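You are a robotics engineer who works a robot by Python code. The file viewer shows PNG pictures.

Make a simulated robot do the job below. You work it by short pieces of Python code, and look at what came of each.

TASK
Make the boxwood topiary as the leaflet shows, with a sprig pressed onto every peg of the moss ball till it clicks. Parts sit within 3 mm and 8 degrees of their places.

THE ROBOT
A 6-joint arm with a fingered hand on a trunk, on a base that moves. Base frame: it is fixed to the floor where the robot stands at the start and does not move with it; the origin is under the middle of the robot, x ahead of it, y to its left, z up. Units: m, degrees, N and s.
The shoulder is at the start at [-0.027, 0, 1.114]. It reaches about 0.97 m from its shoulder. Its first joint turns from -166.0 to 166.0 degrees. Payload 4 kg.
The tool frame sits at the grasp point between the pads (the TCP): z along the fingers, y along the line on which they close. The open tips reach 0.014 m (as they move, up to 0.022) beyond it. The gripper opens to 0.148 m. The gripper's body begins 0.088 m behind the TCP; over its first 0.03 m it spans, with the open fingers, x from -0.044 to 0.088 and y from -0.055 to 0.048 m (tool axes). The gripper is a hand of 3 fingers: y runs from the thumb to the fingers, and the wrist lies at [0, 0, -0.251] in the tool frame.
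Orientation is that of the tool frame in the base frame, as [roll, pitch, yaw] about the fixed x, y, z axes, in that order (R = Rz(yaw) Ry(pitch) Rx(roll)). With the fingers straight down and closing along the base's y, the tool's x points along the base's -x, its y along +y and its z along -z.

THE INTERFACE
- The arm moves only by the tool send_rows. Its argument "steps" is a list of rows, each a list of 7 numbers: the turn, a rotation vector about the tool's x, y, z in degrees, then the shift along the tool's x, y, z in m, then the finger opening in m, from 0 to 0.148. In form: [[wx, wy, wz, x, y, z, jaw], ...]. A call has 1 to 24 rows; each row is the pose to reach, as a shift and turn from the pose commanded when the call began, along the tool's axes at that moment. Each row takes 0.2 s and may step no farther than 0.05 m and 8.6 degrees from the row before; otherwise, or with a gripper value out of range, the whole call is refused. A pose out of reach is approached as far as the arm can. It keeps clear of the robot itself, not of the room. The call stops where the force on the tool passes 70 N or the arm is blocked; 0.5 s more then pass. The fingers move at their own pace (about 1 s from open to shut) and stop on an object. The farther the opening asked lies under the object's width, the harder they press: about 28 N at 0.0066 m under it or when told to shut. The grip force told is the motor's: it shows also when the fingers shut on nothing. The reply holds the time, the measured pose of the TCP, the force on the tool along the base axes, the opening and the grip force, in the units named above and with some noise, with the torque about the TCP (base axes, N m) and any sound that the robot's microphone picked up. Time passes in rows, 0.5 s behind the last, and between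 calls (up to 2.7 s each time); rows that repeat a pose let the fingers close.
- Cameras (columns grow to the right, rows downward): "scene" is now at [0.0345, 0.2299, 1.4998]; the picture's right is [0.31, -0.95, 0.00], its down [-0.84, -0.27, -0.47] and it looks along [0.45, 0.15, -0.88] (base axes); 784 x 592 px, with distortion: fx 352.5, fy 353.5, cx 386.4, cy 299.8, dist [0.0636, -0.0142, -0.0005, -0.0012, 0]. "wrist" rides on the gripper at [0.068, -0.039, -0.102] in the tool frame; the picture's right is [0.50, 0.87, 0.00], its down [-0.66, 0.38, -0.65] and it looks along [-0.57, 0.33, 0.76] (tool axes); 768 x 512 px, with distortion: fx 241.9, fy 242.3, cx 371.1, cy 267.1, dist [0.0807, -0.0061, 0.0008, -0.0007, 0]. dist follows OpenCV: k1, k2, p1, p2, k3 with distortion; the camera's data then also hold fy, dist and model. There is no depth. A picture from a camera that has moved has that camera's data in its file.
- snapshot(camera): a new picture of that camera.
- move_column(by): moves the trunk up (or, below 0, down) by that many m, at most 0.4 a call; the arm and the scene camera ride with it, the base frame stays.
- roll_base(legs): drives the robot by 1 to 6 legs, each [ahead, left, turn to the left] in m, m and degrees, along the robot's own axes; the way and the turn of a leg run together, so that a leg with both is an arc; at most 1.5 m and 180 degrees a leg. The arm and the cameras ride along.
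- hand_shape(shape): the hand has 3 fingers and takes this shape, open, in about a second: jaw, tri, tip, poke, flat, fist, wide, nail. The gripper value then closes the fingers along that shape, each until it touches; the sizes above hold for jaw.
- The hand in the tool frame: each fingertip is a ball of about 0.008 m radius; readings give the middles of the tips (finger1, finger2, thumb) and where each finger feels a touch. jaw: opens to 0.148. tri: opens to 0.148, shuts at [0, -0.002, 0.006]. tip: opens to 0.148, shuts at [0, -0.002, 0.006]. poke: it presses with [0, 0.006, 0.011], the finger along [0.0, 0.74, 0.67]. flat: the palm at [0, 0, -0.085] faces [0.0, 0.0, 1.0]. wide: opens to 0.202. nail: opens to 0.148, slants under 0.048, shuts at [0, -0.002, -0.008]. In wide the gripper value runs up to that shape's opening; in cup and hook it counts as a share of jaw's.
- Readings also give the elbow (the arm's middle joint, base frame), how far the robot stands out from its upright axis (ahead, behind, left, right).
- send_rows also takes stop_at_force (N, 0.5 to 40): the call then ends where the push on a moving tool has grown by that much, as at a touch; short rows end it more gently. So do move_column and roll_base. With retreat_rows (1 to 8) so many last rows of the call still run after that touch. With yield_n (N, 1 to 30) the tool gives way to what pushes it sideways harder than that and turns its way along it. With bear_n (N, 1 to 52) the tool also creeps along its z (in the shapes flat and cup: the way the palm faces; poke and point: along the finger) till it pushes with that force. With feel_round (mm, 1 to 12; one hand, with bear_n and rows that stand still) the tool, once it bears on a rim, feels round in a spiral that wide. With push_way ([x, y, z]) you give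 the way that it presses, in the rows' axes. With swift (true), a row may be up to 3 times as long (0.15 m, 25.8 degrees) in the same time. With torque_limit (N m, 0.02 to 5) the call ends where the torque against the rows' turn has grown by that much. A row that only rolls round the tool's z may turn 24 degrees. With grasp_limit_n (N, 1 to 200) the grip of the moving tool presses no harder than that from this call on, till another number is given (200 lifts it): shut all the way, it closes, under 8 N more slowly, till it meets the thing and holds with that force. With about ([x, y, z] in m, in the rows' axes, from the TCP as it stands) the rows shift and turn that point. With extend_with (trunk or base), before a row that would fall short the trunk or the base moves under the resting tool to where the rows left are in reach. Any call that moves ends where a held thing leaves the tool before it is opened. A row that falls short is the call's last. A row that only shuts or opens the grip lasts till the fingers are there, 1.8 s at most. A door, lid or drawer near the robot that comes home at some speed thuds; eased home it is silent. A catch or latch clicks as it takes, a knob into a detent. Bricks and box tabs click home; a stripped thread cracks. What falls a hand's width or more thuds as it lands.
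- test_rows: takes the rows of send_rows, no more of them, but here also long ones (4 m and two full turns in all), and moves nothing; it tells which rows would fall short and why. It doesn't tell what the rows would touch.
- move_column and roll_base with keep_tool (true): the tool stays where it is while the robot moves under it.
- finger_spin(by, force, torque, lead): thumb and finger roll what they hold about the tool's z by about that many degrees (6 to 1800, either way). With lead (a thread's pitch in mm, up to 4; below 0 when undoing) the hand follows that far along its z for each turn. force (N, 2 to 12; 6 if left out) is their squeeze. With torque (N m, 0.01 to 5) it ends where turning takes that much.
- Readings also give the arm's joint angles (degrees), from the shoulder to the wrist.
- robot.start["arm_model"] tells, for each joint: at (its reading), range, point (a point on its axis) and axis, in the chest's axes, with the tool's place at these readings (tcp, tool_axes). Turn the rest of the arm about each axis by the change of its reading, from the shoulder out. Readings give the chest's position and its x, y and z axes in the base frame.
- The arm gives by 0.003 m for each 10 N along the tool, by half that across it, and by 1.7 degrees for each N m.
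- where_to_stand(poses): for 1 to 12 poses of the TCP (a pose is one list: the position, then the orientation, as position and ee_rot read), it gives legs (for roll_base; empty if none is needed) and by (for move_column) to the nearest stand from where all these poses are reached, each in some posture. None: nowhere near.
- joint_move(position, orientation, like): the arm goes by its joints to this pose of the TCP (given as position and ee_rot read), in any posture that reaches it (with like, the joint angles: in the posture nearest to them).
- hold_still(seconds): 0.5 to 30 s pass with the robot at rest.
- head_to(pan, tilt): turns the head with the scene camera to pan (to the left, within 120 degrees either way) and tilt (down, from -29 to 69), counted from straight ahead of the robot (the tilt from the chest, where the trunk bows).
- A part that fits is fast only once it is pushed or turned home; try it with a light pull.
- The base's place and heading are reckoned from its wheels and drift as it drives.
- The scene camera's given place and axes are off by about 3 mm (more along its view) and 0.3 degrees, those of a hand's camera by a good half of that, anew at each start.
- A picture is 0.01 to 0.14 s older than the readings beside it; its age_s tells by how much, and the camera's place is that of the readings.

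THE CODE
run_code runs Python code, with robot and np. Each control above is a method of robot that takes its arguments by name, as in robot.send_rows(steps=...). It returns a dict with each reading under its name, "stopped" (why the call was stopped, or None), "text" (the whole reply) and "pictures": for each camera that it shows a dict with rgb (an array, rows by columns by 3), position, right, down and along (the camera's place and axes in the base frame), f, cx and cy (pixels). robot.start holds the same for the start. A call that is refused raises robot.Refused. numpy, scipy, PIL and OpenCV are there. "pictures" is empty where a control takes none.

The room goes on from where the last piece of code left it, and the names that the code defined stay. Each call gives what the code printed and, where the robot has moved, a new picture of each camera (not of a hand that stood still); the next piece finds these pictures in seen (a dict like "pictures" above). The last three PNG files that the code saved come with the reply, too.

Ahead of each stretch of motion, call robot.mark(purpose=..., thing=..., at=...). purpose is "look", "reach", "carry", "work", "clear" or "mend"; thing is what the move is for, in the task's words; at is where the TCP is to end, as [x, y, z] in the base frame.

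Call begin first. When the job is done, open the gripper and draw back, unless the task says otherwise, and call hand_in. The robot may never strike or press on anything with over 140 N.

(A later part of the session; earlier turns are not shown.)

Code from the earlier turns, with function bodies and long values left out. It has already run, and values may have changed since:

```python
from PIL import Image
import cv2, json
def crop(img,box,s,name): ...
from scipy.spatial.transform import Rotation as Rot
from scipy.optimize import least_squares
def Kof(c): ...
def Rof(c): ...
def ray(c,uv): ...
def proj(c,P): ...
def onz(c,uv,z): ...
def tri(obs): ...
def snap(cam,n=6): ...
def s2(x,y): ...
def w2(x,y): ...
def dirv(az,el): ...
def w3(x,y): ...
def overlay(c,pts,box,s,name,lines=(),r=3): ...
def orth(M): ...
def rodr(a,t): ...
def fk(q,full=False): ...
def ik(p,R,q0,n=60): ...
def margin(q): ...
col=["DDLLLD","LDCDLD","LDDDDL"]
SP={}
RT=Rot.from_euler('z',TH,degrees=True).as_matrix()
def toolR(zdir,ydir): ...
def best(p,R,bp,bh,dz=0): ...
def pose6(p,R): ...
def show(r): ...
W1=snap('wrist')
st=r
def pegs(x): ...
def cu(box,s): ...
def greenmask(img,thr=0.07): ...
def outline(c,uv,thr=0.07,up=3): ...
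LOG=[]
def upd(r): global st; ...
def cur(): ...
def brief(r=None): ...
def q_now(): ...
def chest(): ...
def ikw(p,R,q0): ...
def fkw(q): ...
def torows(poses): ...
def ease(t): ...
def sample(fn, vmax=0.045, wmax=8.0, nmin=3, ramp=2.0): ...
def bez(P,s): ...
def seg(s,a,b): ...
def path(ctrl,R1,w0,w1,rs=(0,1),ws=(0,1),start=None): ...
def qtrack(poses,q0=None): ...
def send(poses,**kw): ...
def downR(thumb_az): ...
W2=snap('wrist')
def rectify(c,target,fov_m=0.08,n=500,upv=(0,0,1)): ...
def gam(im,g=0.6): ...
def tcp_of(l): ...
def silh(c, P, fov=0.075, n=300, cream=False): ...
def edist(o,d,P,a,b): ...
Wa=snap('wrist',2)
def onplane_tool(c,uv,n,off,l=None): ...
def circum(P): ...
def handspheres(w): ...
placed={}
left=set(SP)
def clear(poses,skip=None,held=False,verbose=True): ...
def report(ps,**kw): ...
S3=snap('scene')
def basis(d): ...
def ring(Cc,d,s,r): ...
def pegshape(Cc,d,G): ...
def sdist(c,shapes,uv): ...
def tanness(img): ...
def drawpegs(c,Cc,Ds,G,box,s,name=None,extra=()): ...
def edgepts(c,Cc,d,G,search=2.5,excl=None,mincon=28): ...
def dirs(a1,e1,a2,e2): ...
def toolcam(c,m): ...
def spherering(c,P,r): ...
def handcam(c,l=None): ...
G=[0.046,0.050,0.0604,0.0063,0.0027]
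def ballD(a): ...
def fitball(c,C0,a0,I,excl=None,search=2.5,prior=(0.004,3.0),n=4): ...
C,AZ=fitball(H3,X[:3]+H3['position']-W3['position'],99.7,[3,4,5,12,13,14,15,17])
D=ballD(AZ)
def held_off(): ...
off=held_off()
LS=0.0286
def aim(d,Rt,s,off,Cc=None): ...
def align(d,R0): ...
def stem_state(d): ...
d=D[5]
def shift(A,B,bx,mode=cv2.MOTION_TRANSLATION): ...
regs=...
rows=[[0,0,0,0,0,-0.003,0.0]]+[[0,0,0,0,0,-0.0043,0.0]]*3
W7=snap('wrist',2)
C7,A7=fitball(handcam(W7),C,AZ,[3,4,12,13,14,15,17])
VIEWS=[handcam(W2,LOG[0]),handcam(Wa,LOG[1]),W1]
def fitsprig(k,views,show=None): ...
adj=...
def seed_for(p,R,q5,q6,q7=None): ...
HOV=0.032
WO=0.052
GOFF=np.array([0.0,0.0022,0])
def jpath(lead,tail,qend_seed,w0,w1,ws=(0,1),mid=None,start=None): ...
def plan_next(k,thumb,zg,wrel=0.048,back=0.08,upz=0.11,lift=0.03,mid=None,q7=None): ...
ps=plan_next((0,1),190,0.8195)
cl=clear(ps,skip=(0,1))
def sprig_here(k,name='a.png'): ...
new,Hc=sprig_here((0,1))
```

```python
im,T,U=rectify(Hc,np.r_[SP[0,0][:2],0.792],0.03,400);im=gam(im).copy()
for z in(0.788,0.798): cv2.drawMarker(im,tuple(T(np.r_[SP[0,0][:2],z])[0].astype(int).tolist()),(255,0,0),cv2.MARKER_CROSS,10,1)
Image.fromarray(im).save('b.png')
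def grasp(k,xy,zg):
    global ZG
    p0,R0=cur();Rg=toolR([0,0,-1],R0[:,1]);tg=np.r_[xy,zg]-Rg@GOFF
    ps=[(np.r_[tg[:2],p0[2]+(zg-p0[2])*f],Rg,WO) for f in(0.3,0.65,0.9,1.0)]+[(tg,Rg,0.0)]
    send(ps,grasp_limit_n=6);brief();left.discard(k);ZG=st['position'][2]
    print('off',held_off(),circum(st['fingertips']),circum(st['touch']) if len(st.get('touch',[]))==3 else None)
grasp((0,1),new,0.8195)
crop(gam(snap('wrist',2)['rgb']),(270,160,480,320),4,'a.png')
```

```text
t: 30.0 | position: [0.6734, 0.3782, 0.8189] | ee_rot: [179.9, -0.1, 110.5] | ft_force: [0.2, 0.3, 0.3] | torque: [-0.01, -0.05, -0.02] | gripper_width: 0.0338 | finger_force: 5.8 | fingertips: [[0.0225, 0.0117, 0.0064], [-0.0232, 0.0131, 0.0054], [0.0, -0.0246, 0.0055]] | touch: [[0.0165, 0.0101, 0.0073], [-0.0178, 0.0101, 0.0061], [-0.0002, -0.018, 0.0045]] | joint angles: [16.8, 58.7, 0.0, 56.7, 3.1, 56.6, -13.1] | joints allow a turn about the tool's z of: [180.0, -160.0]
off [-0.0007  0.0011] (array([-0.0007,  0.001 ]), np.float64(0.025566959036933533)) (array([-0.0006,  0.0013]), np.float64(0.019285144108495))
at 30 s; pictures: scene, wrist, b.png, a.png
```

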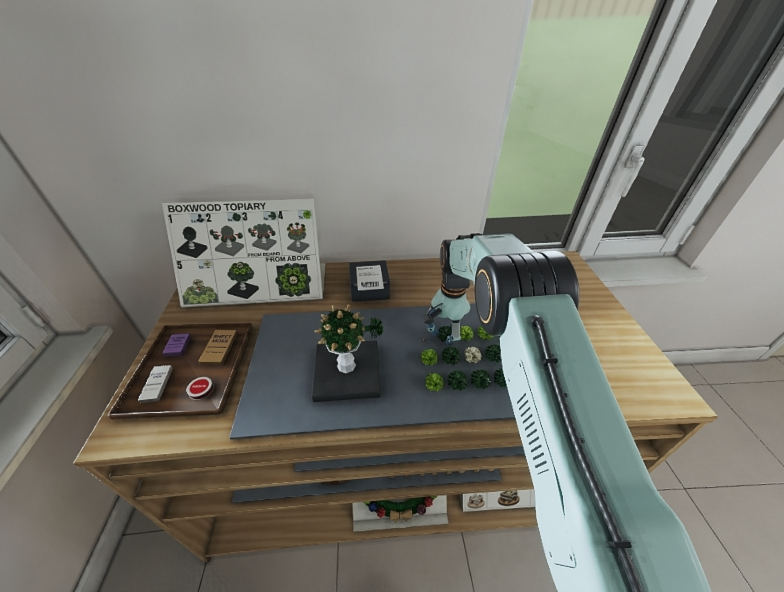

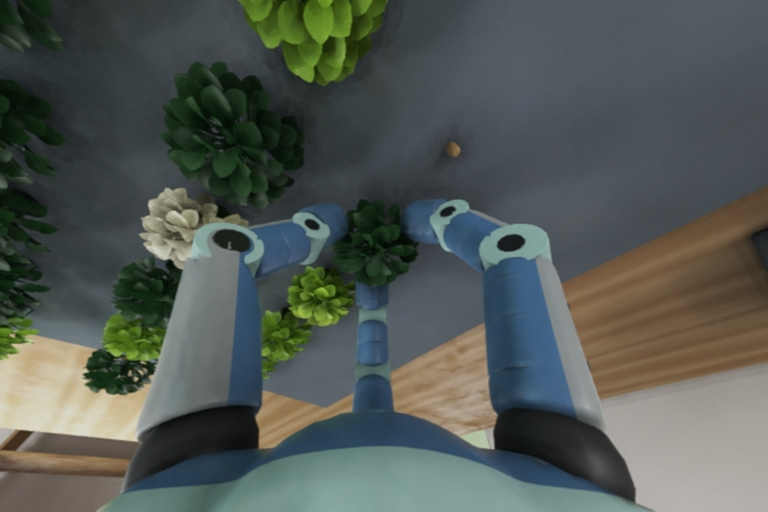

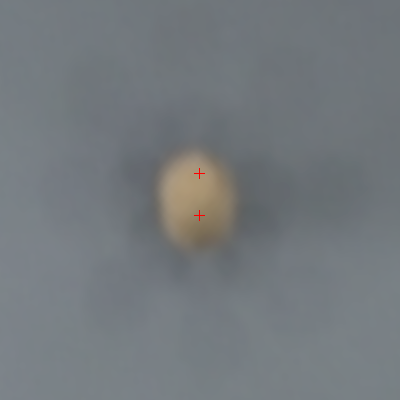

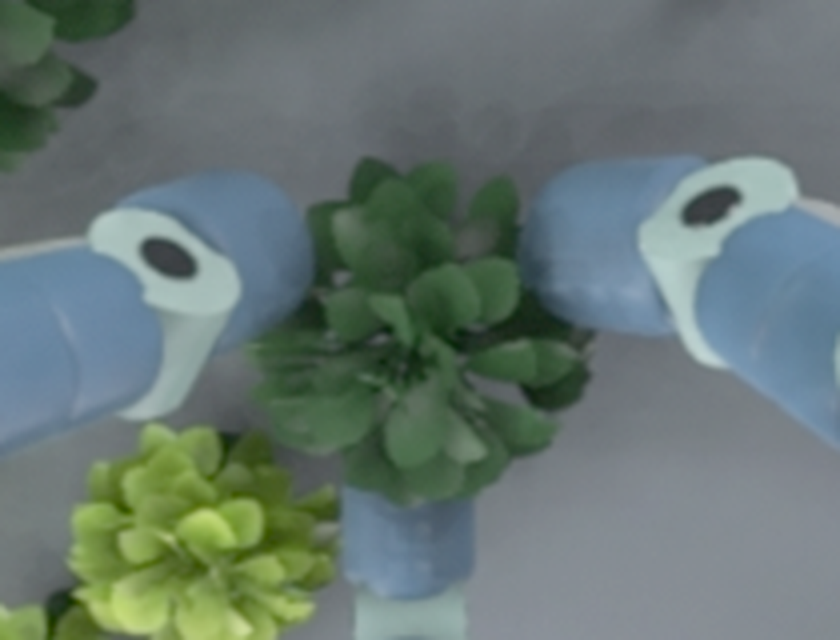

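```python
S_PRE=0.083
def pegR(d,roll=0):
    # roll 0: camera side up, thumb to the left
    y=np.cross(-d,[0,0,1.]);return toolR(-d,y)@Rot.from_euler('z',roll,degrees=True).as_matrix()
def plan_carry(i,Rp,q5,q6,upz=0.12,out=0.06,lift=0.02,mid=None,q7=None):
    global LS,off
    p0,R0=cur();LS=0.0277+(ZG-0.8166);off=np.array([0,0.0026]);d=D[i];Z=np.array([0,0,1.])
    pre=aim(d,Rp,S_PRE,off)
    fn=jpath([(p0+0.05*Z,R0),(p0+upz*Z,R0)],[(pre+out*d+lift*Z,Rp),(pre+0.02*d,Rp),(pre,Rp)],seed_for(pre,Rp,q5,q6,q7),0,0,mid=mid)
    return [(p0+0.008*Z,R0,0.0)]+sample(fn,vmax=0.04)
for q5,q6 in((120,80),(-60,-80)):
    ps=plan_carry(4,pegR(D[4]),q5,q6);report(ps,held=True)
```

```text
[[ 17  58  57   3  57 -13   0 122  90  11  10]
 [ 17  58  57   3  58 -13   0 121  90  13  15]
 [ 17  55  58   6  61 -15   0 119  87  19  33]
 [ 18  53  63  12  64 -19   0 114  82  11  38]
 [ 18  52  67  19  66 -24   0 108  80  -4  39]
 [ 19  51  71  25  69 -28   0  89  61   4  42]
 [ 20  50  75  32  71 -33   0  72  43  15  47]
 [ 20  50  80  39  73 -37   0  60  31  21  52]
 [ 21  49  84  45  75 -42   0  51  26  23  58]
 [ 21  48  88  52  76 -47   0  47  28  29  61]
 [ 22  48  93  60  78 -51   0  46  34  44  67]
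 [ 22  47  98  67  80 -56   0  46  41  60  74]
 [ 23  47 102  74  82 -61   0  46  49  71  82]
 [ 23  46 107  82  84 -66   0  44  54  80  89]
 [ 23  46 111  89  85 -71   0  40  57  85  95]
 [ 23  46 115  97  87 -76   0  37  52  87  99]
 [ 23  46 120 105  88 -80   0  36  46  85 101]
 [ 23  46 124 113  90 -85   0  36  39  79 100]
 [ 22  46 126 118  90 -88   0  34  34  73  97]
 [ 21  46 125 122  90 -88   0  24  25  75  94]]
[[ 17  58  57   3  57 -13   0 122  90  11  10]
 [ 17  58  57   3  58 -13   0 122  90  12  15]
 [ 17  55  59   1  56 -10   0 129  98  12  33]
 [ 18  53  63  -3  48  -4   0 143 112   2  36]
 [ 19  52  67  -8  39   3   0 157 127  -2  34]
 [ 19  51  73 -12  29  10   0 169 139   1  31]
 [ 20  50  78 -17  18  18   0 176 147  -1  29]
 [ 21  49  83 -22   6  26   0 176 148  -9  25]
 [ 21  48  89 -27  -5  33   0 168 140 -18  23]
 [ 22  48  94 -32 -15  40   0 156 126  -9  22]
 [ 22  47  98 -36 -24  46   0 141 111   4  23]
 [ 23  47 102 -39 -33  52   0 127  96  -6  25]
 [ 23  47 105 -42 -41  57   0 115  84  -5  31]
 [ 23  46 109 -45 -48  62   0 107  78  -4  39]
 [ 23  46 112 -48 -55  67   0 105  79  18  50]
 [ 23  46 115 -51 -62  72   0 106  75  23  63]
 [ 24  46 118 -53 -68  76   0  82  57  27  67]
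 [ 23  46 120 -55 -74  80   0  62  37  37  73]
 [ 23  46 123 -57 -80  84   0  47  24  42  79]
 [ 23  46 125 -59 -86  88   0  38  24  54  88]
 [ 22  46 126 -59 -89  91   0  33  29  67  93]
 [ 21  46 125 -58 -90  92   0  24  25  75  94]]
at 30 s; pictures: none, as the robot has not moved
```

```python
def jpath(lead,tail,qend_seed,w0,w1,ws=(0,1),mid=None,start=None):
    p0,R0=start[:2] if start else cur();q,e=ikw(p0,R0,start[2] if start else q_now());Q=[q];P=[p0]
    for A in lead:
        q,e=ikw(*A,q);assert e<2e-2,('lead',e);Q.append(q);P.append(A[0])
    q=qend_seed;T=[]
    for A in tail[::-1]:
        q,e=ikw(*A,q);assert e<2e-2,('tail',e);T.append(q)
    T=T[::-1]
    if mid is not None: Q.append((Q[-1]+T[0])/2);P.append(np.array(mid))
    Q+=T;P+=[A[0] for A in tail];cp,cR=chest()
    def fn(s):
        q=bez(Q,s);p=bez(P,s);pl=cR.T@(p-cp)
        for it in range(12):
            pp,RR,ps_,ax=fk(q,True);e=pl-pp
            if np.linalg.norm(e)<1e-5: break
            J=np.cross(ax,pp-ps_).T[:,:3];q[:3]+=np.degrees(np.linalg.solve(J.T@J+1e-5*np.eye(3),J.T@e))
        return p,cR@RR,w0+(w1-w0)*seg(s,*ws)
    fn.Q=Q
    return fn
ps=plan_carry(4,pegR(D[4]),120,80,upz=0.14,lift=0.03);report(ps,held=True)
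```

```text
[[ 17  58  57   3  57 -13   0 122  90  11  10]
 [ 17  58  57   3  58 -13   0 121  90  13  15]
 [ 17  55  57   5  61 -14   0 124  92  28  41]
 [ 19  52  59  13  65 -20   0 135 107  49  72]
 [ 21  50  61  21  68 -25   0 141 116  59  90]
 [ 24  49  64  29  71 -31   0 137 111  64 103]
 [ 25  48  67  37  73 -36   0 134 104  71 113]
 [ 27  48  71  44  75 -41   0 127  95  77 120]
 [ 29  48  75  51  77 -46   0 118  86  81 124]
 [ 30  48  80  59  79 -51   0 110  77  80 122]
 [ 31  47  85  66  80 -55   0 100  67  77 119]
 [ 32  47  91  73  82 -60   0  90  58  75 115]
 [ 32  47  98  81  84 -65   0  81  51  72 112]
 [ 31  47 105  89  85 -71   0  72  45  69 108]
 [ 30  47 113  99  87 -76   0  62  41  64 105]
 [ 27  46 121 110  89 -83   0  51  39  65 102]
 [ 23  46 126 119  90 -88   0  37  33  71  97]
 [ 21  46 125 122  90 -88   0  24  25  75  94]]
at 30 s; pictures: none, as the robot has not moved
```

```python
def look_ball(i,name='a.png',update=True,prior=(0.003,1.0)):
    global C,AZ,D
    Hc=handcam(snap('wrist',4));p,Rr=cur()
    H=handspheres(0.035);occ=[(h[:3]@Rr.T+p,h[3]+0.002) for h in H[:27]]+[(p+Rr@np.r_[off,LS-0.024],0.0245)]
    I=[]
    for j in range(18):
        v=Hc['position']-C;v/=np.linalg.norm(v)
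        if j not in placed and D[j]@v>0.05: I.append(j)
    occ+=[(q,0.0245) for j,q in placed.items() if D[j]@v>-0.1]
    def excl(q):
        if len(q)==0: return np.zeros(0,bool)
        dd=ray(Hc,q);m=np.zeros(len(q),bool)
        for P,r_ in occ: m|=np.linalg.norm(np.cross(P-Hc['position'],dd),axis=1)<r_
        return m
    C1,A1=fitball(Hc,C,AZ,I,excl,search=3.5,prior=prior,n=2)
    C1,A1=fitball(Hc,C1,A1,I,excl,search=2.5,prior=prior,n=2)
    print('dC',((C1-C)*1000).round(1),'dAZ',round(A1-AZ,2))
    uv=proj(Hc,C1);box=(int(uv[0]-100),int(uv[1]-85),int(uv[0]+100),int(uv[1]+115))
    drawpegs(Hc,C1,[ballD(A1)[j] for j in I],G,box,4,name)
    if update: C,AZ=C1,A1;D=ballD(AZ)
    return Hc
def carry(ps,i,thing):
    cl=clear(ps,held=True);assert cl[:,0].min()>5 and cl[2:,2].min()>8,cl
    robot.mark(purpose="carry",thing=thing,at=[float(v) for v in aim(D[i],ps[-1][1],0.05,off)])
    send(ps,grasp_limit_n=25);brief()
carry(ps,4,"dark sprig")
off=held_off();print(off);Hc=look_ball(4);print(stem_state(D[4]))
crop(gam(snap('scene')['rgb']),(310,290,450,400),6,'b.png')
```

```text
t: 34.1 | position: [0.4885, 0.5235, 0.9481] | ee_rot: [178.8, -88.0, 65.0] | ft_force: [0.6, 0.3, 0.6] | torque: [0.01, -0.03, -0.02] | gripper_width: 0.0342 | finger_force: 25.0 | fingertips: [[0.0218, 0.0121, 0.0052], [-0.0219, 0.0127, 0.0058], [-0.0001, -0.0224, 0.0053]] | touch: [[0.017, 0.0092, 0.0065], [-0.0172, 0.0095, 0.0051], [0.0005, -0.018, 0.0051]] | joint angles: [20.7, 46.4, 0.0, 125.4, 121.4, 90.2, -88.2] | joints allow a turn about the tool's z of: [260.0, -80.0]
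[-0.0002  0.0015]
ball [ 0.5397  0.6249  0.9433 99.4517] rms 0.9 {2: 3, 3: 38, 4: 8, 6: 0, 11: 43, 12: 43, 13: 38, 14: 31, 17: 51}
ball [ 0.5396  0.6248  0.9432 99.4547] rms 0.59 {2: 3, 3: 37, 4: 7, 6: 0, 11: 46, 12: 42, 13: 38, 14: 31, 17: 51}
dC [-1.4  0.3 -0.2] dAZ -0.36
(np.float64(83.6), array([ 0.4,  0.9, -0. ]))
at 34 s; pictures: scene, wrist, a.png, b.png
```

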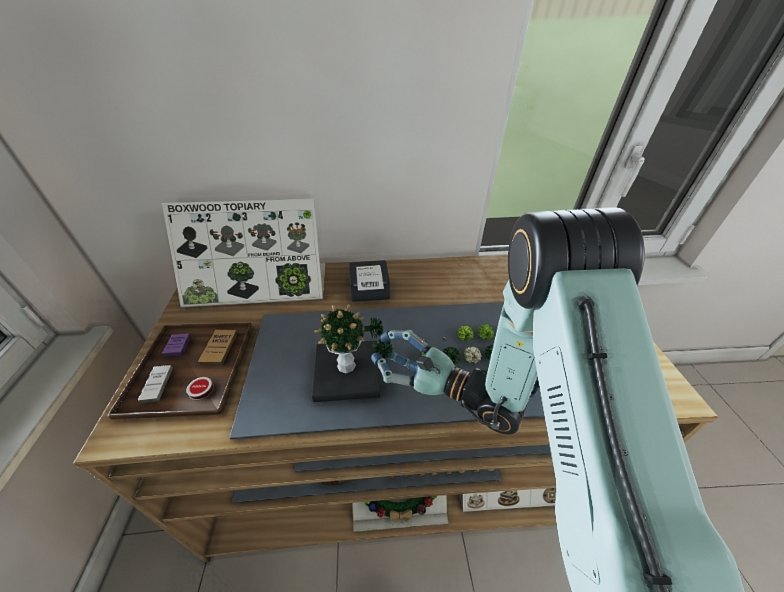

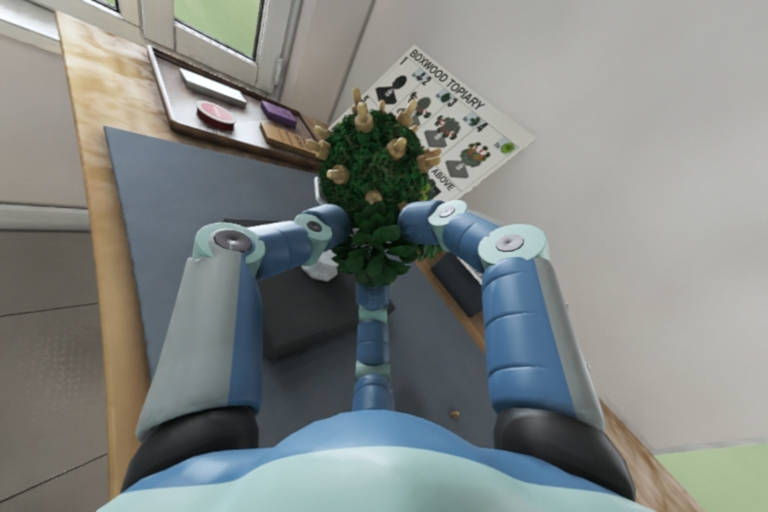

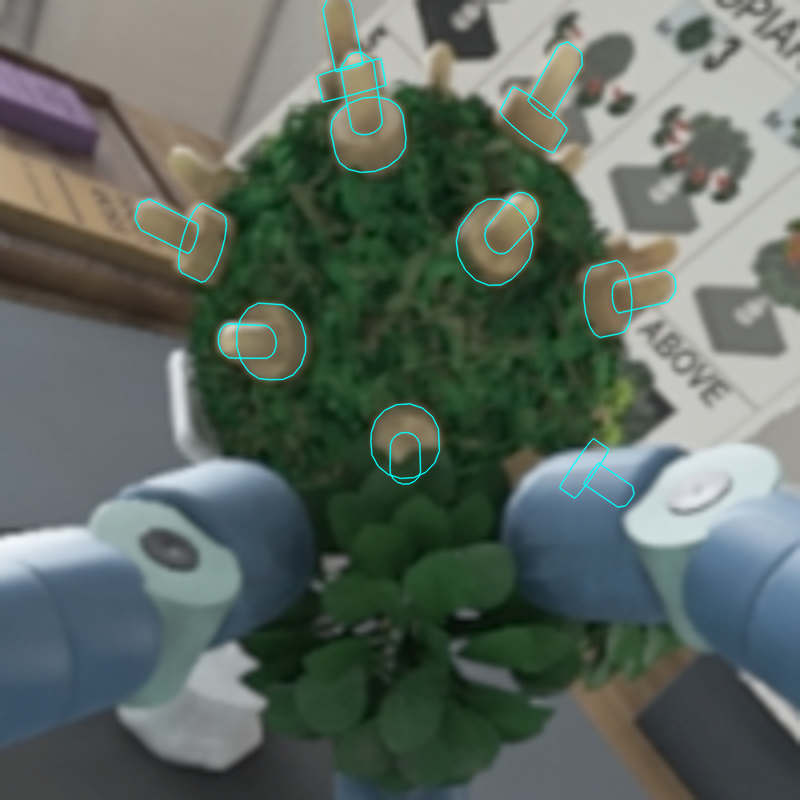

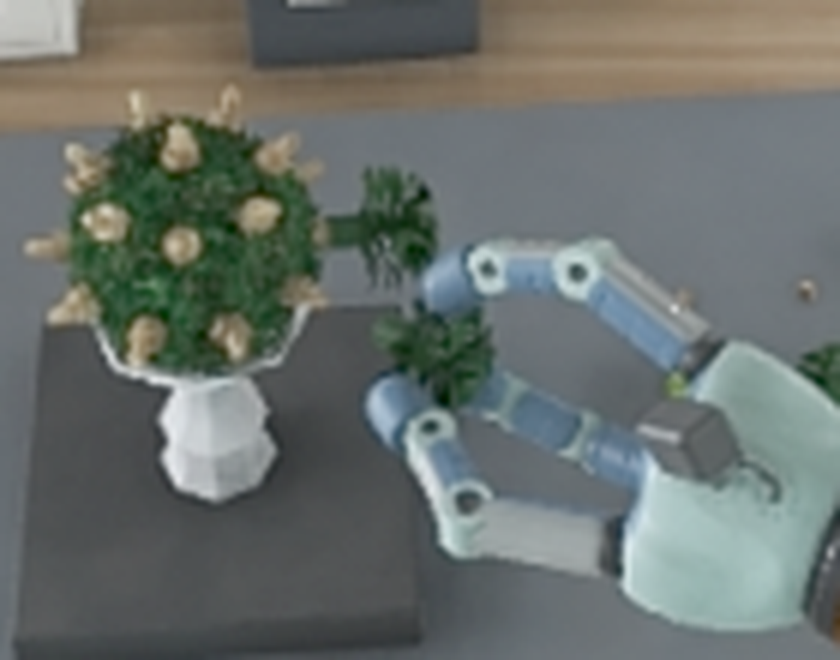

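```python
BIAS=np.array([0.0003,0.0])
def insert(i,thing,send_=0.0462,F=8):
    d=D[i];p0,R0=cur();Rt=align(d,R0);s0=stem_state(d)[0]/1000
    ss=list(np.linspace(s0,0.0645,max(2,int(np.ceil((s0-0.0645)/0.005))+1))[1:])+[0.062]+list(np.linspace(0.0605,send_,11))+[send_]
    ps=[(aim(d,Rt,s,off+BIAS),Rt,0.0) for s in ss]
    robot.mark(purpose="work",thing=thing+" onto its peg",at=[float(v) for v in aim(d,Rt,0.05,off)])
    send(ps,stop_at_force=F);brief();f=cur()[1].T@np.array(st.get('mean force',st['ft_force']))
    print('stem',stem_state(d),'tool force',f.round(1))
    return 'snap' in st['text']
ok=insert(4,"dark sprig");print(ok)
S_=snap('scene');print({k:shift(S3,S_,v).tolist() for k,v in regs.items() if k in('stem','baseL','leaf','tray')})
crop(gam(S_['rgb']),(310,290,450,400),6,'b.png')
```

```text
t: 37.6 | position: [0.501, 0.5544, 0.9458] | ee_rot: [-179.3, -87.9, 62.6] | ft_force: [-1.2, -5.9, -0.3] | torque: [0.0, -0.02, 0.0] | gripper_width: 0.0343 | finger_force: 25.0 | fingertips: [[0.0195, 0.0118, 0.0047], [-0.0219, 0.0127, 0.0058], [-0.0003, -0.0221, 0.0045]] | touch: [[0.016, 0.0097, 0.0063], [-0.0187, 0.0108, 0.0047], [-0.0001, -0.0176, 0.0055]] | joint angles: [16.0, 47.0, 0.0, 122.3, 126.5, 88.0, -86.4] | joints allow a turn about the tool's z of: [250.0, -80.0] | heard: snap
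stem (np.float64(50.3), array([-0.7, -1.5, -0. ])) tool force [-0.5  1.6 -5.8]
True
{'stem': [-0.62, -0.04], 'baseL': [-0.24, 0.08], 'leaf': [-0.23, 0.16], 'tray': [-0.21, 0.13]}
at 38 s; pictures: scene, wrist, b.png
```

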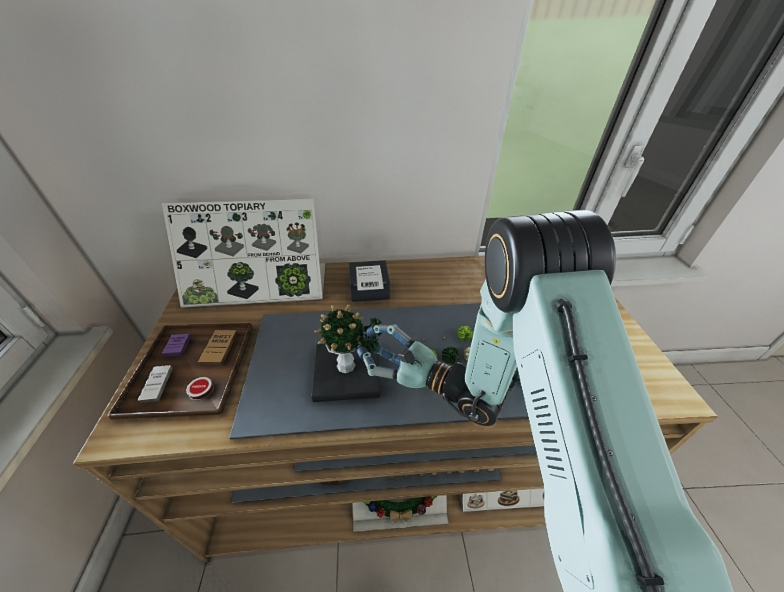

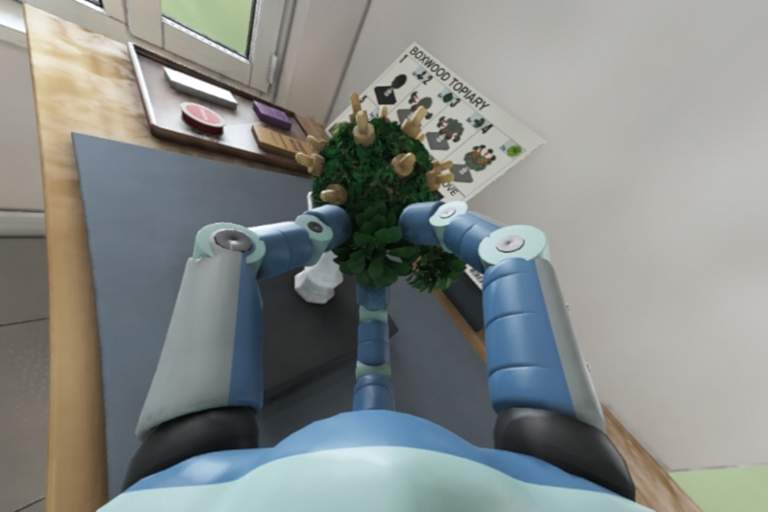

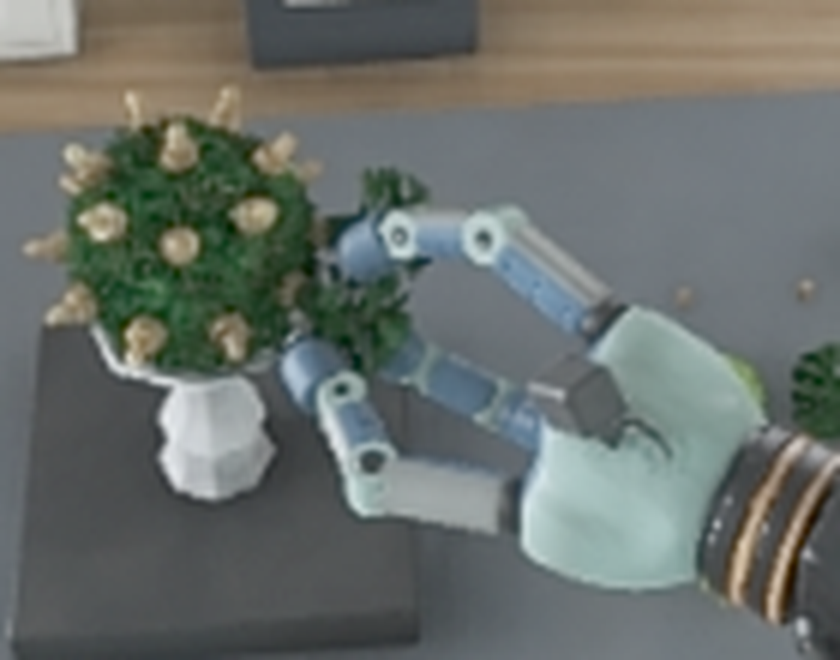

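```python
def goto_next(k,thumb,thing,zg=0.8185,minpl=1.0,**kw):
    ps=plan_next(k,thumb,zg,**kw);report(ps,skip=k);cl=clear(ps,skip=k);Q=qtrack(ps)
    assert cl[:,2].min()>12 and cl[3:,1].min()>minpl and cl[2:,0].min()>5 and len(ps)<=24
    assert min(margin(q[:6]).min() for q in Q)>1.5 and np.abs(np.diff(Q[:,:6],axis=0)).max()<25
    robot.mark(purpose="reach",thing=thing,at=[float(v) for v in np.r_[SP[k][:2],zg]])
    send(ps);brief()
    return sprig_here(k)
placed[4]=C+0.073*D[4]
ps=plan_next((2,1),120,0.8185);report(ps,skip=(2,1))
```

```text
[[ 16  47 123 126  88 -87   0  12   2  86  91]
 [ 18  46 124 125  89 -87   0  24   5  82  92]
 [ 22  45 124 118  88 -82   0  45  18  75  96]
 [ 26  44 122 109  86 -73   0  63  35  68  98]
 [ 29  43 118 100  83 -63   0  75  50  64 101]
 [ 30  41 114  91  80 -53   0  84  59  63 103]
 [ 31  40 111  83  77 -43   0  92  66  66 107]
 [ 32  38 107  75  74 -34   0  99  72  72 111]
 [ 31  37 104  68  71 -25   0 106  78  79 116]
 [ 30  35 102  61  68 -16   0 114  84  82 122]
 [ 29  34 100  54  65  -7   0 123  92  81 123]
 [ 28  33  99  47  62   1   0 132 101  81 122]
 [ 26  32  98  39  59  10   0 142 111  82 120]
 [ 24  31  97  32  56  20   0 148 121  84 117]
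 [ 22  31  97  24  52  29   0 136 115  81 112]
 [ 20  31  98  16  48  39   0 126 101  72 104]
 [ 18  32  99   8  42  51   0 115  86  50  85]
 [ 17  34 100   4  38  55   0 110  77  27  61]
 [ 17  36 100   4  36  55   0 108  75  17  48]]
at 38 s; pictures: none, as the robot has not moved
```

```python
new,Hc=goto_next((2,1),120,"next dark sprig")
S_=snap('scene');print({k:shift(S3,S_,v).tolist() for k,v in regs.items()})
crop(gam(S_['rgb']),(300,290,440,410),6,'b.png')
```

```text
[[ 16  47 123 126  88 -87   0  12   2  86  91]
 [ 18  46 124 125  89 -87   0  24   5  82  92]
 [ 22  45 124 118  88 -82   0  45  18  75  96]
 [ 26  44 122 109  86 -73   0  63  35  68  98]
 [ 29  43 118 100  83 -63   0  75  50  64 101]
 [ 30  41 114  91  80 -53   0  84  59  63 103]
 [ 31  40 111  83  77 -43   0  92  66  66 107]
 [ 32  38 107  75  74 -34   0  99  72  72 111]
 [ 31  37 104  68  71 -25   0 106  78  79 116]
 [ 30  35 102  61  68 -16   0 114  84  82 122]
 [ 29  34 100  54  65  -7   0 123  92  81 123]
 [ 28  33  99  47  62   1   0 132 101  81 122]
 [ 26  32  98  39  59  10   0 142 111  82 120]
 [ 24  31  97  32  56  20   0 148 121  84 117]
 [ 22  31  97  24  52  29   0 136 115  81 112]
 [ 20  31  98  16  48  39   0 126 101  72 104]
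 [ 18  32  99   8  42  51   0 115  86  50  85]
 [ 17  34 100   4  38  55   0 110  77  27  61]
 [ 17  36 100   4  36  55   0 108  75  17  48]]
t: 42.9 | position: [0.5302, 0.3584, 0.8512] | ee_rot: [179.8, 0.1, 41.0] | ft_force: [-0.4, 0.6, 0.9] | torque: [0.01, -0.03, -0.04] | gripper_width: 0.052 | finger_force: 0.1 | fingertips: [[0.0288, 0.0167, 0.0058], [-0.0289, 0.0173, 0.0065], [0.0001, -0.0336, 0.0058]] | joint angles: [16.4, 36.1, 0.0, 99.3, 3.6, 36.7, 55.4] | joints allow a turn about the tool's z of: [110.0, -220.0]
(2, 1) moved [0.4 0.7] [73]
{'ball': [-0.02, 0.01], 'stem': [-0.13, 0.01], 'baseL': [-0.1, -0.03], 'baseR': [-0.33, 0.12], 'leaf': [-0.06, 0.01], 'tray': [-0.09, 0.03]}
at 43 s; pictures: scene, wrist, a.png, b.png
```

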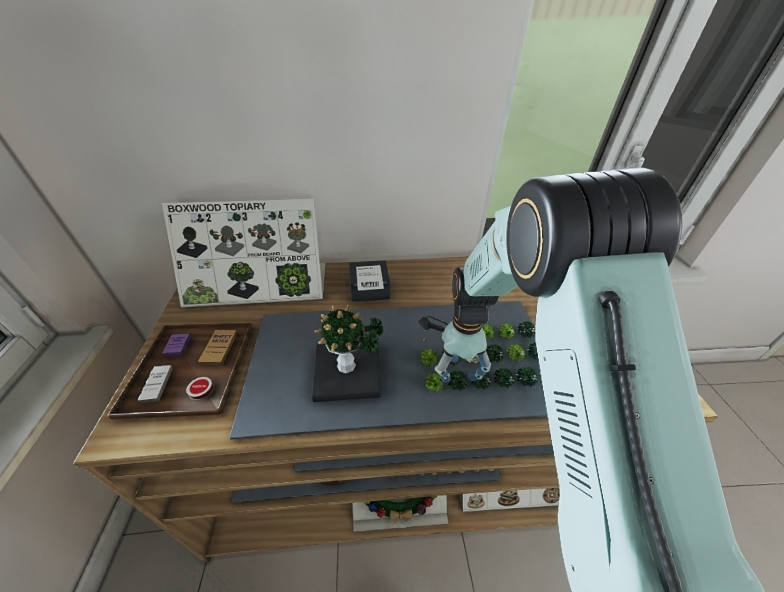

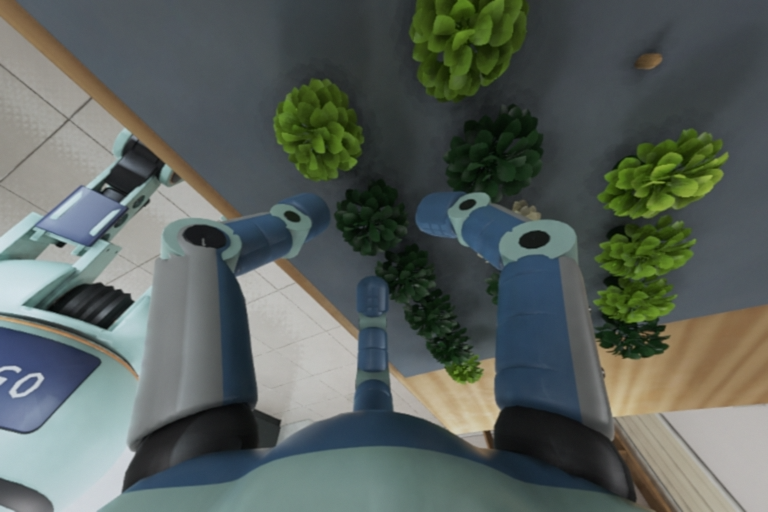

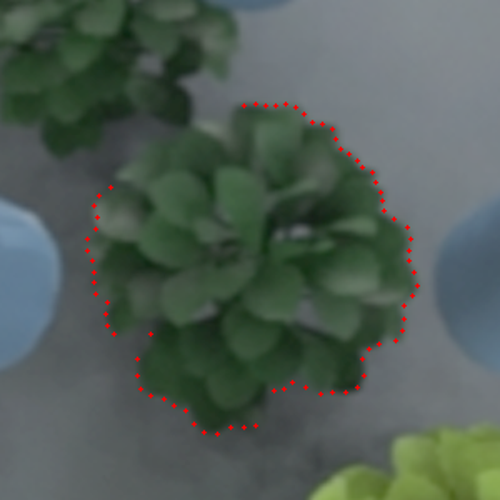

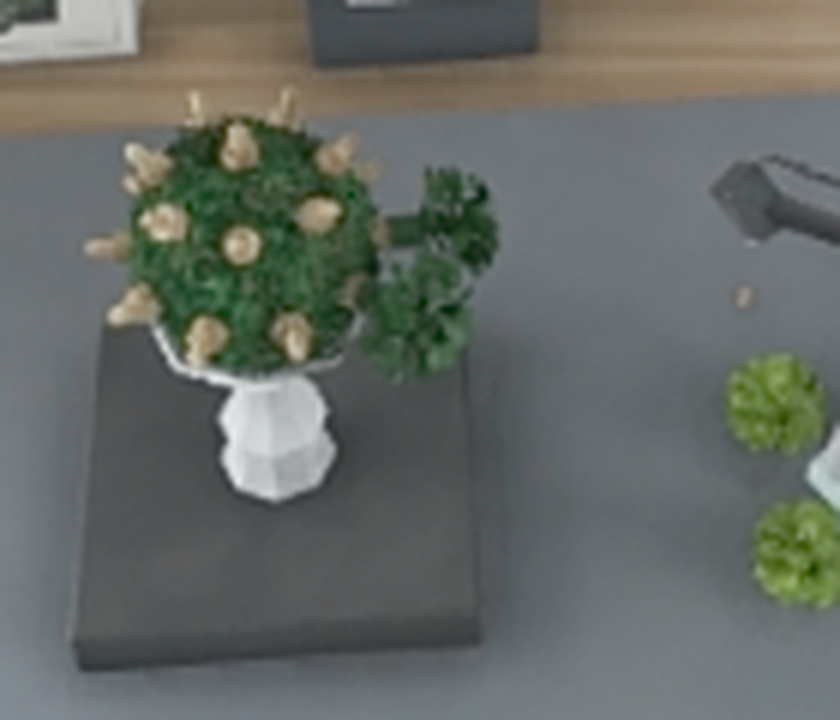

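```python
grasp((2,1),new,0.8215)
ps=plan_carry(3,pegR(D[3]),10,-95,upz=0.14,lift=0.03);report(ps,held=True)
print(robot.test_rows(steps=torows(ps[:24]))['text'])
```

```text
t: 45.3 | position: [0.5262, 0.3555, 0.8212] | ee_rot: [179.7, 0.0, 41.0] | ft_force: [0.2, 0.4, 0.5] | torque: [-0.01, -0.04, -0.04] | gripper_width: 0.0359 | finger_force: 6.0 | fingertips: [[0.0216, 0.0122, 0.0058], [-0.0242, 0.0127, 0.006], [0.0003, -0.0246, 0.0047]] | touch: [[0.0166, 0.0103, 0.0057], [-0.0181, 0.0107, 0.0066], [-0.0011, -0.0185, 0.0057]] | joint angles: [16.5, 39.1, 0.0, 99.9, 4.0, 33.1, 54.9] | joints allow a turn about the tool's z of: [110.0, -220.0]
off [-0.0012  0.0011] (array([-0.0014,  0.001 ]), np.float64(0.025621101066807234)) (array([-0.0009,  0.0012]), np.float64(0.01969141140053185))
[[  17   38  100    4   34   55    0  106   74    8   12]
 [  17   38  100    4   34   55    0  106   74   10   17]
 [  16   34  102    4   34   56    0  105   73   23   42]
 [  15   27  110    5   27   59    0  104   79   39   73]
 [  13   22  118    6   17   62    0  106   86   50   91]
 [  11   18  125    7    6   65    0  110   91   62  105]
 [   8   15  131    8   -5   68    0  116   85   76  116]
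 [   5   14  137    9  -17   71    0  110   79   90  125]
 [   2   14  142   10  -30   74    0  102   70  104  132]
 [  -2   17  146   11  -43   78    0   91   59  116  134]
 [  -6   21  148   12  -57   81    0   80   49  129  129]
 [ -10   26  150   13  -71   84    0   70   41  139  123]
 [ -13   33  149   14  -85   88    0   59   37  144  116]
 [ -15   40  146   15  -97   90    0   49   37  147  106]
 [ -16   45  143   15 -103   92    0   38   35  148   98]
 [ -16   46  141   14 -103   91    0   26   27  145   94]]
would fall short: row 11, 12, 13, 14, 15, 16 (row 11: joint 3 at its end (1 is at the shoulder); short by 0.011 m and 4.0 degrees; another posture of the arm reaches the last pose; with extend_with the robot looks for a place from which the rows are in reach)
fingertips at the last pose, as now bent (base frame): [[0.449, 0.566, 0.971], [0.448, 0.564, 0.925], [0.431, 0.597, 0.949]]
at 45 s; pictures: scene, wrist
```

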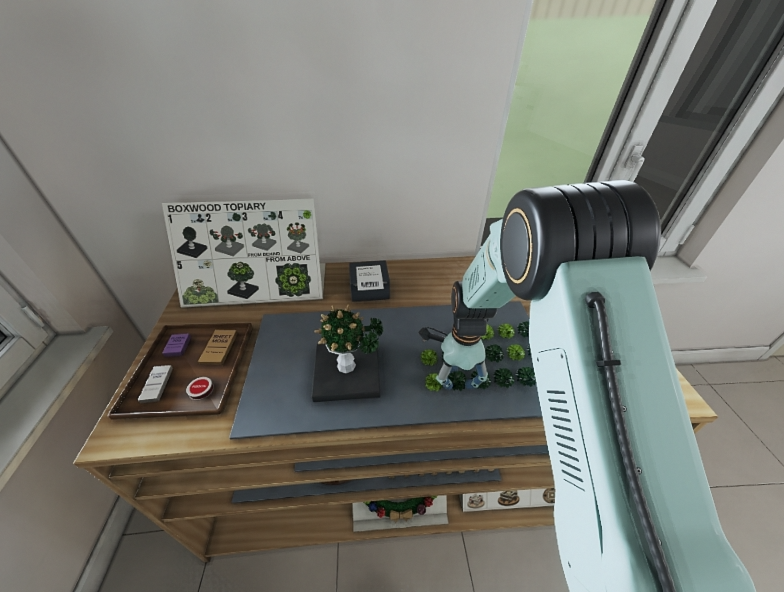

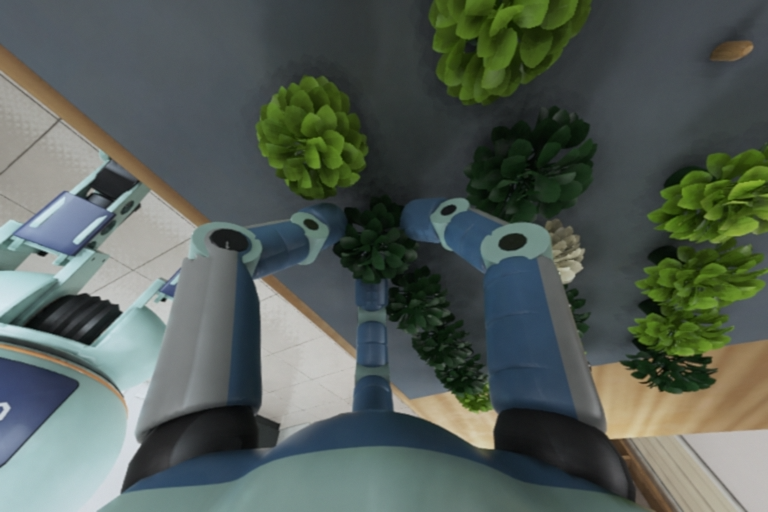

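```python
import itertools
def score(ps,**kw):
    Q=qtrack(ps);cl=clear(ps,**kw)
    return dict(n=len(ps),jm=round(min(margin(q[:6]).min() for q in Q),1),step=round(np.abs(np.diff(Q[:,:6],axis=0)).max(),1),ball=round(cl[2:-1,0].min()),pl=round(cl[3:-1,1].min()),sp=round(cl[3:,2].min()),err=round(Q[:,6].max(),1))
for out,lift,upz in itertools.product((0.025,0.035,0.045),(0.03,0.07,0.1),(0.14,0.2)):
    ps=plan_carry(3,pegR(D[3]),10,-95,upz=upz,lift=lift,out=out);print(out,lift,upz,score(ps,held=True))
```

```text
0.025 0.03 0.14 {'n': 16, 'jm': np.float64(-0.7), 'step': np.float64(13.8), 'ball': 36, 'pl': 27, 'sp': 38, 'err': np.float64(0.0)}
0.025 0.03 0.2 {'n': 16, 'jm': np.float64(-1.0), 'step': np.float64(14.9), 'ball': 36, 'pl': 28, 'sp': 46, 'err': np.float64(0.0)}
0.025 0.07 0.14 {'n': 16, 'jm': np.float64(-1.1), 'step': np.float64(14.1), 'ball': 36, 'pl': 29, 'sp': 40, 'err': np.float64(0.0)}
0.025 0.07 0.2 {'n': 16, 'jm': np.float64(-1.5), 'step': np.float64(15.2), 'ball': 36, 'pl': 32, 'sp': 47, 'err': np.float64(0.0)}
0.025 0.1 0.14 {'n': 16, 'jm': np.float64(-1.5), 'step': np.float64(14.4), 'ball': 36, 'pl': 33, 'sp': 42, 'err': np.float64(0.0)}
0.025 0.1 0.2 {'n': 16, 'jm': np.float64(-1.8), 'step': np.float64(15.7), 'ball': 36, 'pl': 33, 'sp': 48, 'err': np.float64(0.0)}
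0.035 0.03 0.14 {'n': 16, 'jm': np.float64(-1.2), 'step': np.float64(13.9), 'ball': 37, 'pl': 30, 'sp': 38, 'err': np.float64(0.0)}
0.035 0.03 0.2 {'n': 16, 'jm': np.float64(-1.6), 'step': np.float64(15.0), 'ball': 37, 'pl': 31, 'sp': 46, 'err': np.float64(0.0)}
0.035 0.07 0.14 {'n': 16, 'jm': np.float64(-1.7), 'step': np.float64(14.1), 'ball': 37, 'pl': 32, 'sp': 41, 'err': np.float64(0.0)}
0.035 0.07 0.2 {'n': 16, 'jm': np.float64(-2.0), 'step': np.float64(15.2), 'ball': 37, 'pl': 33, 'sp': 47, 'err': np.float64(0.0)}
0.035 0.1 0.14 {'n': 16, 'jm': np.float64(-2.0), 'step': np.float64(14.4), 'ball': 36, 'pl': 33, 'sp': 42, 'err': np.float64(0.0)}
0.035 0.1 0.2 {'n': 16, 'jm': np.float64(-2.3), 'step': np.float64(15.8), 'ball': 36, 'pl': 33, 'sp': 48, 'err': np.float64(0.0)}
0.045 0.03 0.14 {'n': 16, 'jm': np.float64(-1.8), 'step': np.float64(14.0), 'ball': 38, 'pl': 33, 'sp': 39, 'err': np.float64(0.0)}
0.045 0.03 0.2 {'n': 16, 'jm': np.float64(-2.1), 'step': np.float64(15.1), 'ball': 38, 'pl': 34, 'sp': 47, 'err': np.float64(0.0)}
0.045 0.07 0.14 {'n': 16, 'jm': np.float64(-2.3), 'step': np.float64(14.2), 'ball': 37, 'pl': 34, 'sp': 41, 'err': np.float64(0.0)}
0.045 0.07 0.2 {'n': 16, 'jm': np.float64(-2.5), 'step': np.float64(15.3), 'ball': 37, 'pl': 34, 'sp': 48, 'err': np.float64(0.0)}
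0.045 0.1 0.14 {'n': 16, 'jm': np.float64(-2.6), 'step': np.float64(14.4), 'ball': 37, 'pl': 34, 'sp': 42, 'err': np.float64(0.0)}
0.045 0.1 0.2 {'n': 16, 'jm': np.float64(-2.8), 'step': np.float64(15.8), 'ball': 37, 'pl': 34, 'sp': 48, 'err': np.float64(0.0)}
at 45 s; pictures: none, as the robot has not moved
```

```python
ZONLY=[False]
_jp=jpath
def jpath(lead,tail,qend_seed,w0,w1,ws=(0,1),mid=None,start=None):
    f0=_jp(lead,tail,qend_seed,w0,w1,ws,mid,start)
    if not ZONLY[0]: return f0
    Q=f0.Q;cp,cR=chest();P=[(start or cur())[0]]+[A[0] for A in lead]+([np.array(mid)] if mid is not None else [])+[A[0] for A in tail]
    def fn(s):
        q=bez(Q,s);z=bez(P,s)[2]
        for it in range(10):
            pp,RR,ps_,ax=fk(q,True);e=z-(cR@pp+cp)[2]
            if abs(e)<1e-5: break
            q[1]+=np.degrees(e/(cR@np.cross(ax[1],pp-ps_[1]))[2])
        return cR@pp+cp,cR@RR,w0+(w1-w0)*seg(s,*ws)
    fn.Q=Q
    return fn
ZONLY[0]=True
ps=plan_carry(3,pegR(D[3]),10,-95,upz=0.12,lift=0.02,out=0.05);report(ps,held=True);print(np.array([p[0] for p in ps])@RT)
print(robot.test_rows(steps=torows(ps[:24]))['text'])
```

```text
[[  17   38  100    4   34   55    0  106   74    8   12]
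 [  17   38  100    4   34   55    0  106   73    9   17]
 [  16   35  101    4   34   56    0  101   69   18   40]
 [  14   31  103    4   27   58    0   89   60   32   64]
 [  12   29  106    5   19   61    0   78   55   41   79]
 [  10   27  110    6   10   63    0   68   47   50   92]
 [   7   27  113    8    0   65    0   48   23   66  102]
 [   5   26  116    8  -10   69    0   25    3   78  111]
 [   2   27  120    9  -22   72    0    5  -16   86  118]
 [  -1   28  124   10  -34   75    0   -9  -24   90  120]
 [  -4   29  128   11  -47   78    0  -16  -27   97  117]
 [  -7   32  132   12  -61   82    0  -17  -21  105  113]
 [ -10   36  136   13  -76   85    0   -8  -35  117  108]
 [ -14   41  140   14  -92   89    0   12    2  133  103]
 [ -16   45  142   15 -101   91    0   31   27  144   98]
 [ -16   46  141   14 -103   91    0   26   27  145   94]]
[[0.5831 0.2516 0.8292]
 [0.5841 0.252  0.8338]
 [0.5916 0.2583 0.8569]
 [0.6106 0.2779 0.8806]
 [0.6278 0.2995 0.8954]
 [0.6418 0.3218 0.9068]
 [0.6522 0.3444 0.9162]
 [0.6581 0.3667 0.9242]
 [0.6588 0.3883 0.9313]
 [0.6536 0.4085 0.9374]
 [0.6416 0.4271 0.9428]
 [0.6217 0.4437 0.9472]
 [0.5927 0.4582 0.9506]
 [0.5567 0.47   0.9519]
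 [0.5326 0.4775 0.9506]
 [0.5352 0.483  0.9477]]
every row is in reach
fingertips at the last pose, as now bent (base frame): [[0.449, 0.566, 0.971], [0.448, 0.564, 0.925], [0.431, 0.597, 0.949]]
at 45 s; pictures: scene, wrist
```

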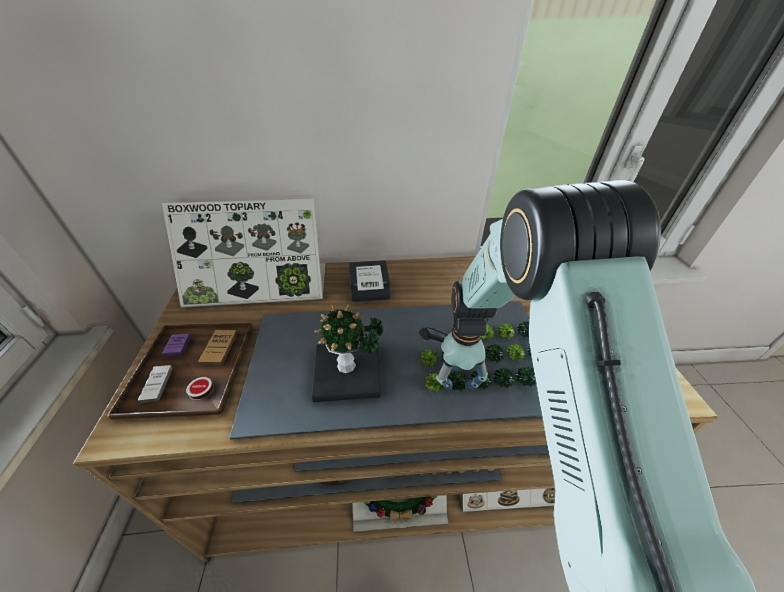

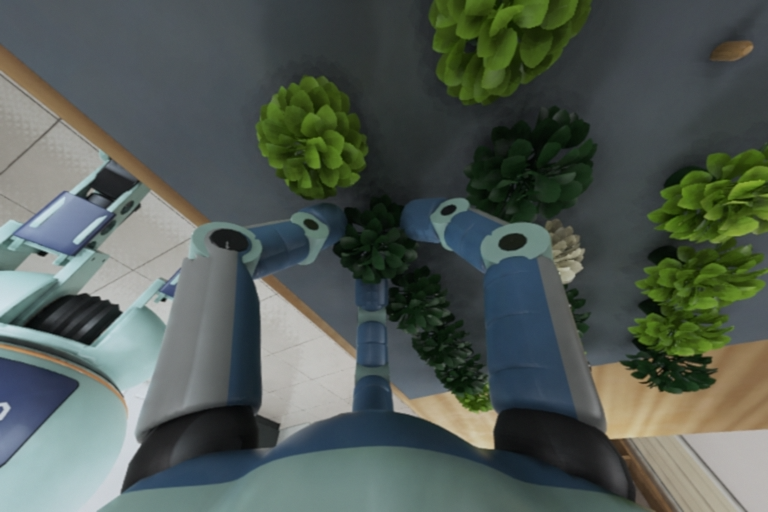

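```python
ZONLY[0]=False
best_=[]
for mu,mv,mz,out in itertools.product((0.58,0.64,0.70),(0.25,0.33,0.41),(0.88,0.95),(0.03,0.05)):
    ps=plan_carry(3,pegR(D[3]),10,-95,upz=0.12,lift=0.0,out=out,mid=RT@np.array([mu,mv,mz]));s=score(ps,held=True)
    best_.append((min(s['jm']*8,s['pl'],s['sp'],s['ball']),(mu,mv,mz,out),s))
best_.sort(key=lambda t:-t[0])
for b_ in best_[:6]: print(b_)
```

```text
(np.float64(19.2), (0.7, 0.25, 0.88, 0.05), {'n': 16, 'jm': np.float64(2.4), 'step': np.float64(14.3), 'ball': 37, 'pl': 20, 'sp': 41, 'err': np.float64(0.0)})
(18, (0.64, 0.33, 0.88, 0.03), {'n': 16, 'jm': np.float64(2.4), 'step': np.float64(13.7), 'ball': 36, 'pl': 18, 'sp': 36, 'err': np.float64(0.0)})
(18, (0.64, 0.41, 0.88, 0.05), {'n': 16, 'jm': np.float64(2.3), 'step': np.float64(13.7), 'ball': 38, 'pl': 18, 'sp': 31, 'err': np.float64(0.0)})
(15, (0.7, 0.25, 0.88, 0.03), {'n': 16, 'jm': np.float64(3.3), 'step': np.float64(14.0), 'ball': 36, 'pl': 15, 'sp': 41, 'err': np.float64(0.0)})
(15, (0.7, 0.33, 0.88, 0.05), {'n': 16, 'jm': np.float64(3.2), 'step': np.float64(13.9), 'ball': 37, 'pl': 15, 'sp': 36, 'err': np.float64(0.0)})
(14, (0.7, 0.25, 0.95, 0.03), {'n': 16, 'jm': np.float64(2.7), 'step': np.float64(14.4), 'ball': 36, 'pl': 14, 'sp': 46, 'err': np.float64(0.0)})
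at 45 s; pictures: none, as the robot has not moved
```

```python
ps=plan_carry(3,pegR(D[3]),10,-95,upz=0.12,lift=0.0,out=0.05,mid=RT@np.array([0.7,0.25,0.88]));report(ps,held=True)
t_=robot.test_rows(steps=torows(ps))['text'];print(t_);assert t_.startswith('every')
carry(ps,3,"dark sprig")
off=held_off();print(off);Hc=look_ball(3);print(stem_state(D[3]))
```

```text
[[  17   38  100    4   34   55    0  106   74    8   12]
 [  17   38  100    4   34   55    0  106   74   10   17]
 [  17   34  101    4   35   56    0  108   76   25   43]
 [  16   30  106    5   27   59    0  111   82   41   67]
 [  15   26  112    6   17   62    0  111   85   47   78]
 [  14   24  118    7    7   65    0  109   87   50   86]
 [  12   23  123    8   -5   68    0  106   81   52   93]
 [   9   22  129    9  -18   71    0   99   68   55   98]
 [   6   23  134   10  -31   74    0   87   55   58  102]
 [   3   25  138   11  -45   78    0   77   45   64  103]
 [  -1   29  141   12  -59   81    0   69   39   75   99]
 [  -6   33  144   13  -73   85    0   59   29   90   96]
 [ -10   38  145   14  -86   88    0   50   20  107   94]
 [ -13   43  144   15  -98   91    0   42   24  129   94]
 [ -16   46  143   15 -104   92    0   37   32  144   94]
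 [ -16   46  141   14 -103   91    0   26   27  145   94]]
every row is in reach
fingertips at the last pose, as now bent (base frame): [[0.449, 0.566, 0.971], [0.448, 0.564, 0.925], [0.431, 0.597, 0.949]]
t: 49.1 | position: [0.4369, 0.5729, 0.9504] | ee_rot: [-170.0, -87.7, 17.4] | ft_force: [0.0, -0.5, 0.3] | torque: [-0.04, 0.01, 0.03] | gripper_width: 0.0357 | finger_force: 25.1 | fingertips: [[0.021, 0.0116, 0.0051], [-0.0244, 0.0129, 0.0051], [0.0001, -0.0214, 0.0035]] | touch: [[0.0168, 0.011, 0.005], [-0.0191, 0.0122, 0.0054], [-0.0008, -0.0163, 0.0044]] | joint angles: [-15.5, 46.1, 0.0, 140.7, 14.0, -102.5, 91.8] | joints allow a turn about the tool's z of: [80.0, -260.0]
[-0.0017  0.0032]
ball [  0.5382   0.6255   0.9447 100.1488] rms 1.13 {1: 44, 2: 34, 3: 11, 11: 37, 12: 40, 13: 34, 14: 38, 17: 55}
ball [  0.538    0.6254   0.9447 100.3545] rms 0.67 {1: 44, 2: 34, 3: 11, 11: 36, 12: 42, 13: 34, 14: 38, 17: 55}
dC [-1.7  0.6  1.5] dAZ 0.9
(np.float64(81.8), array([-0.5,  2. ,  0. ]))
at 49 s; pictures: scene, wrist, a.png
```

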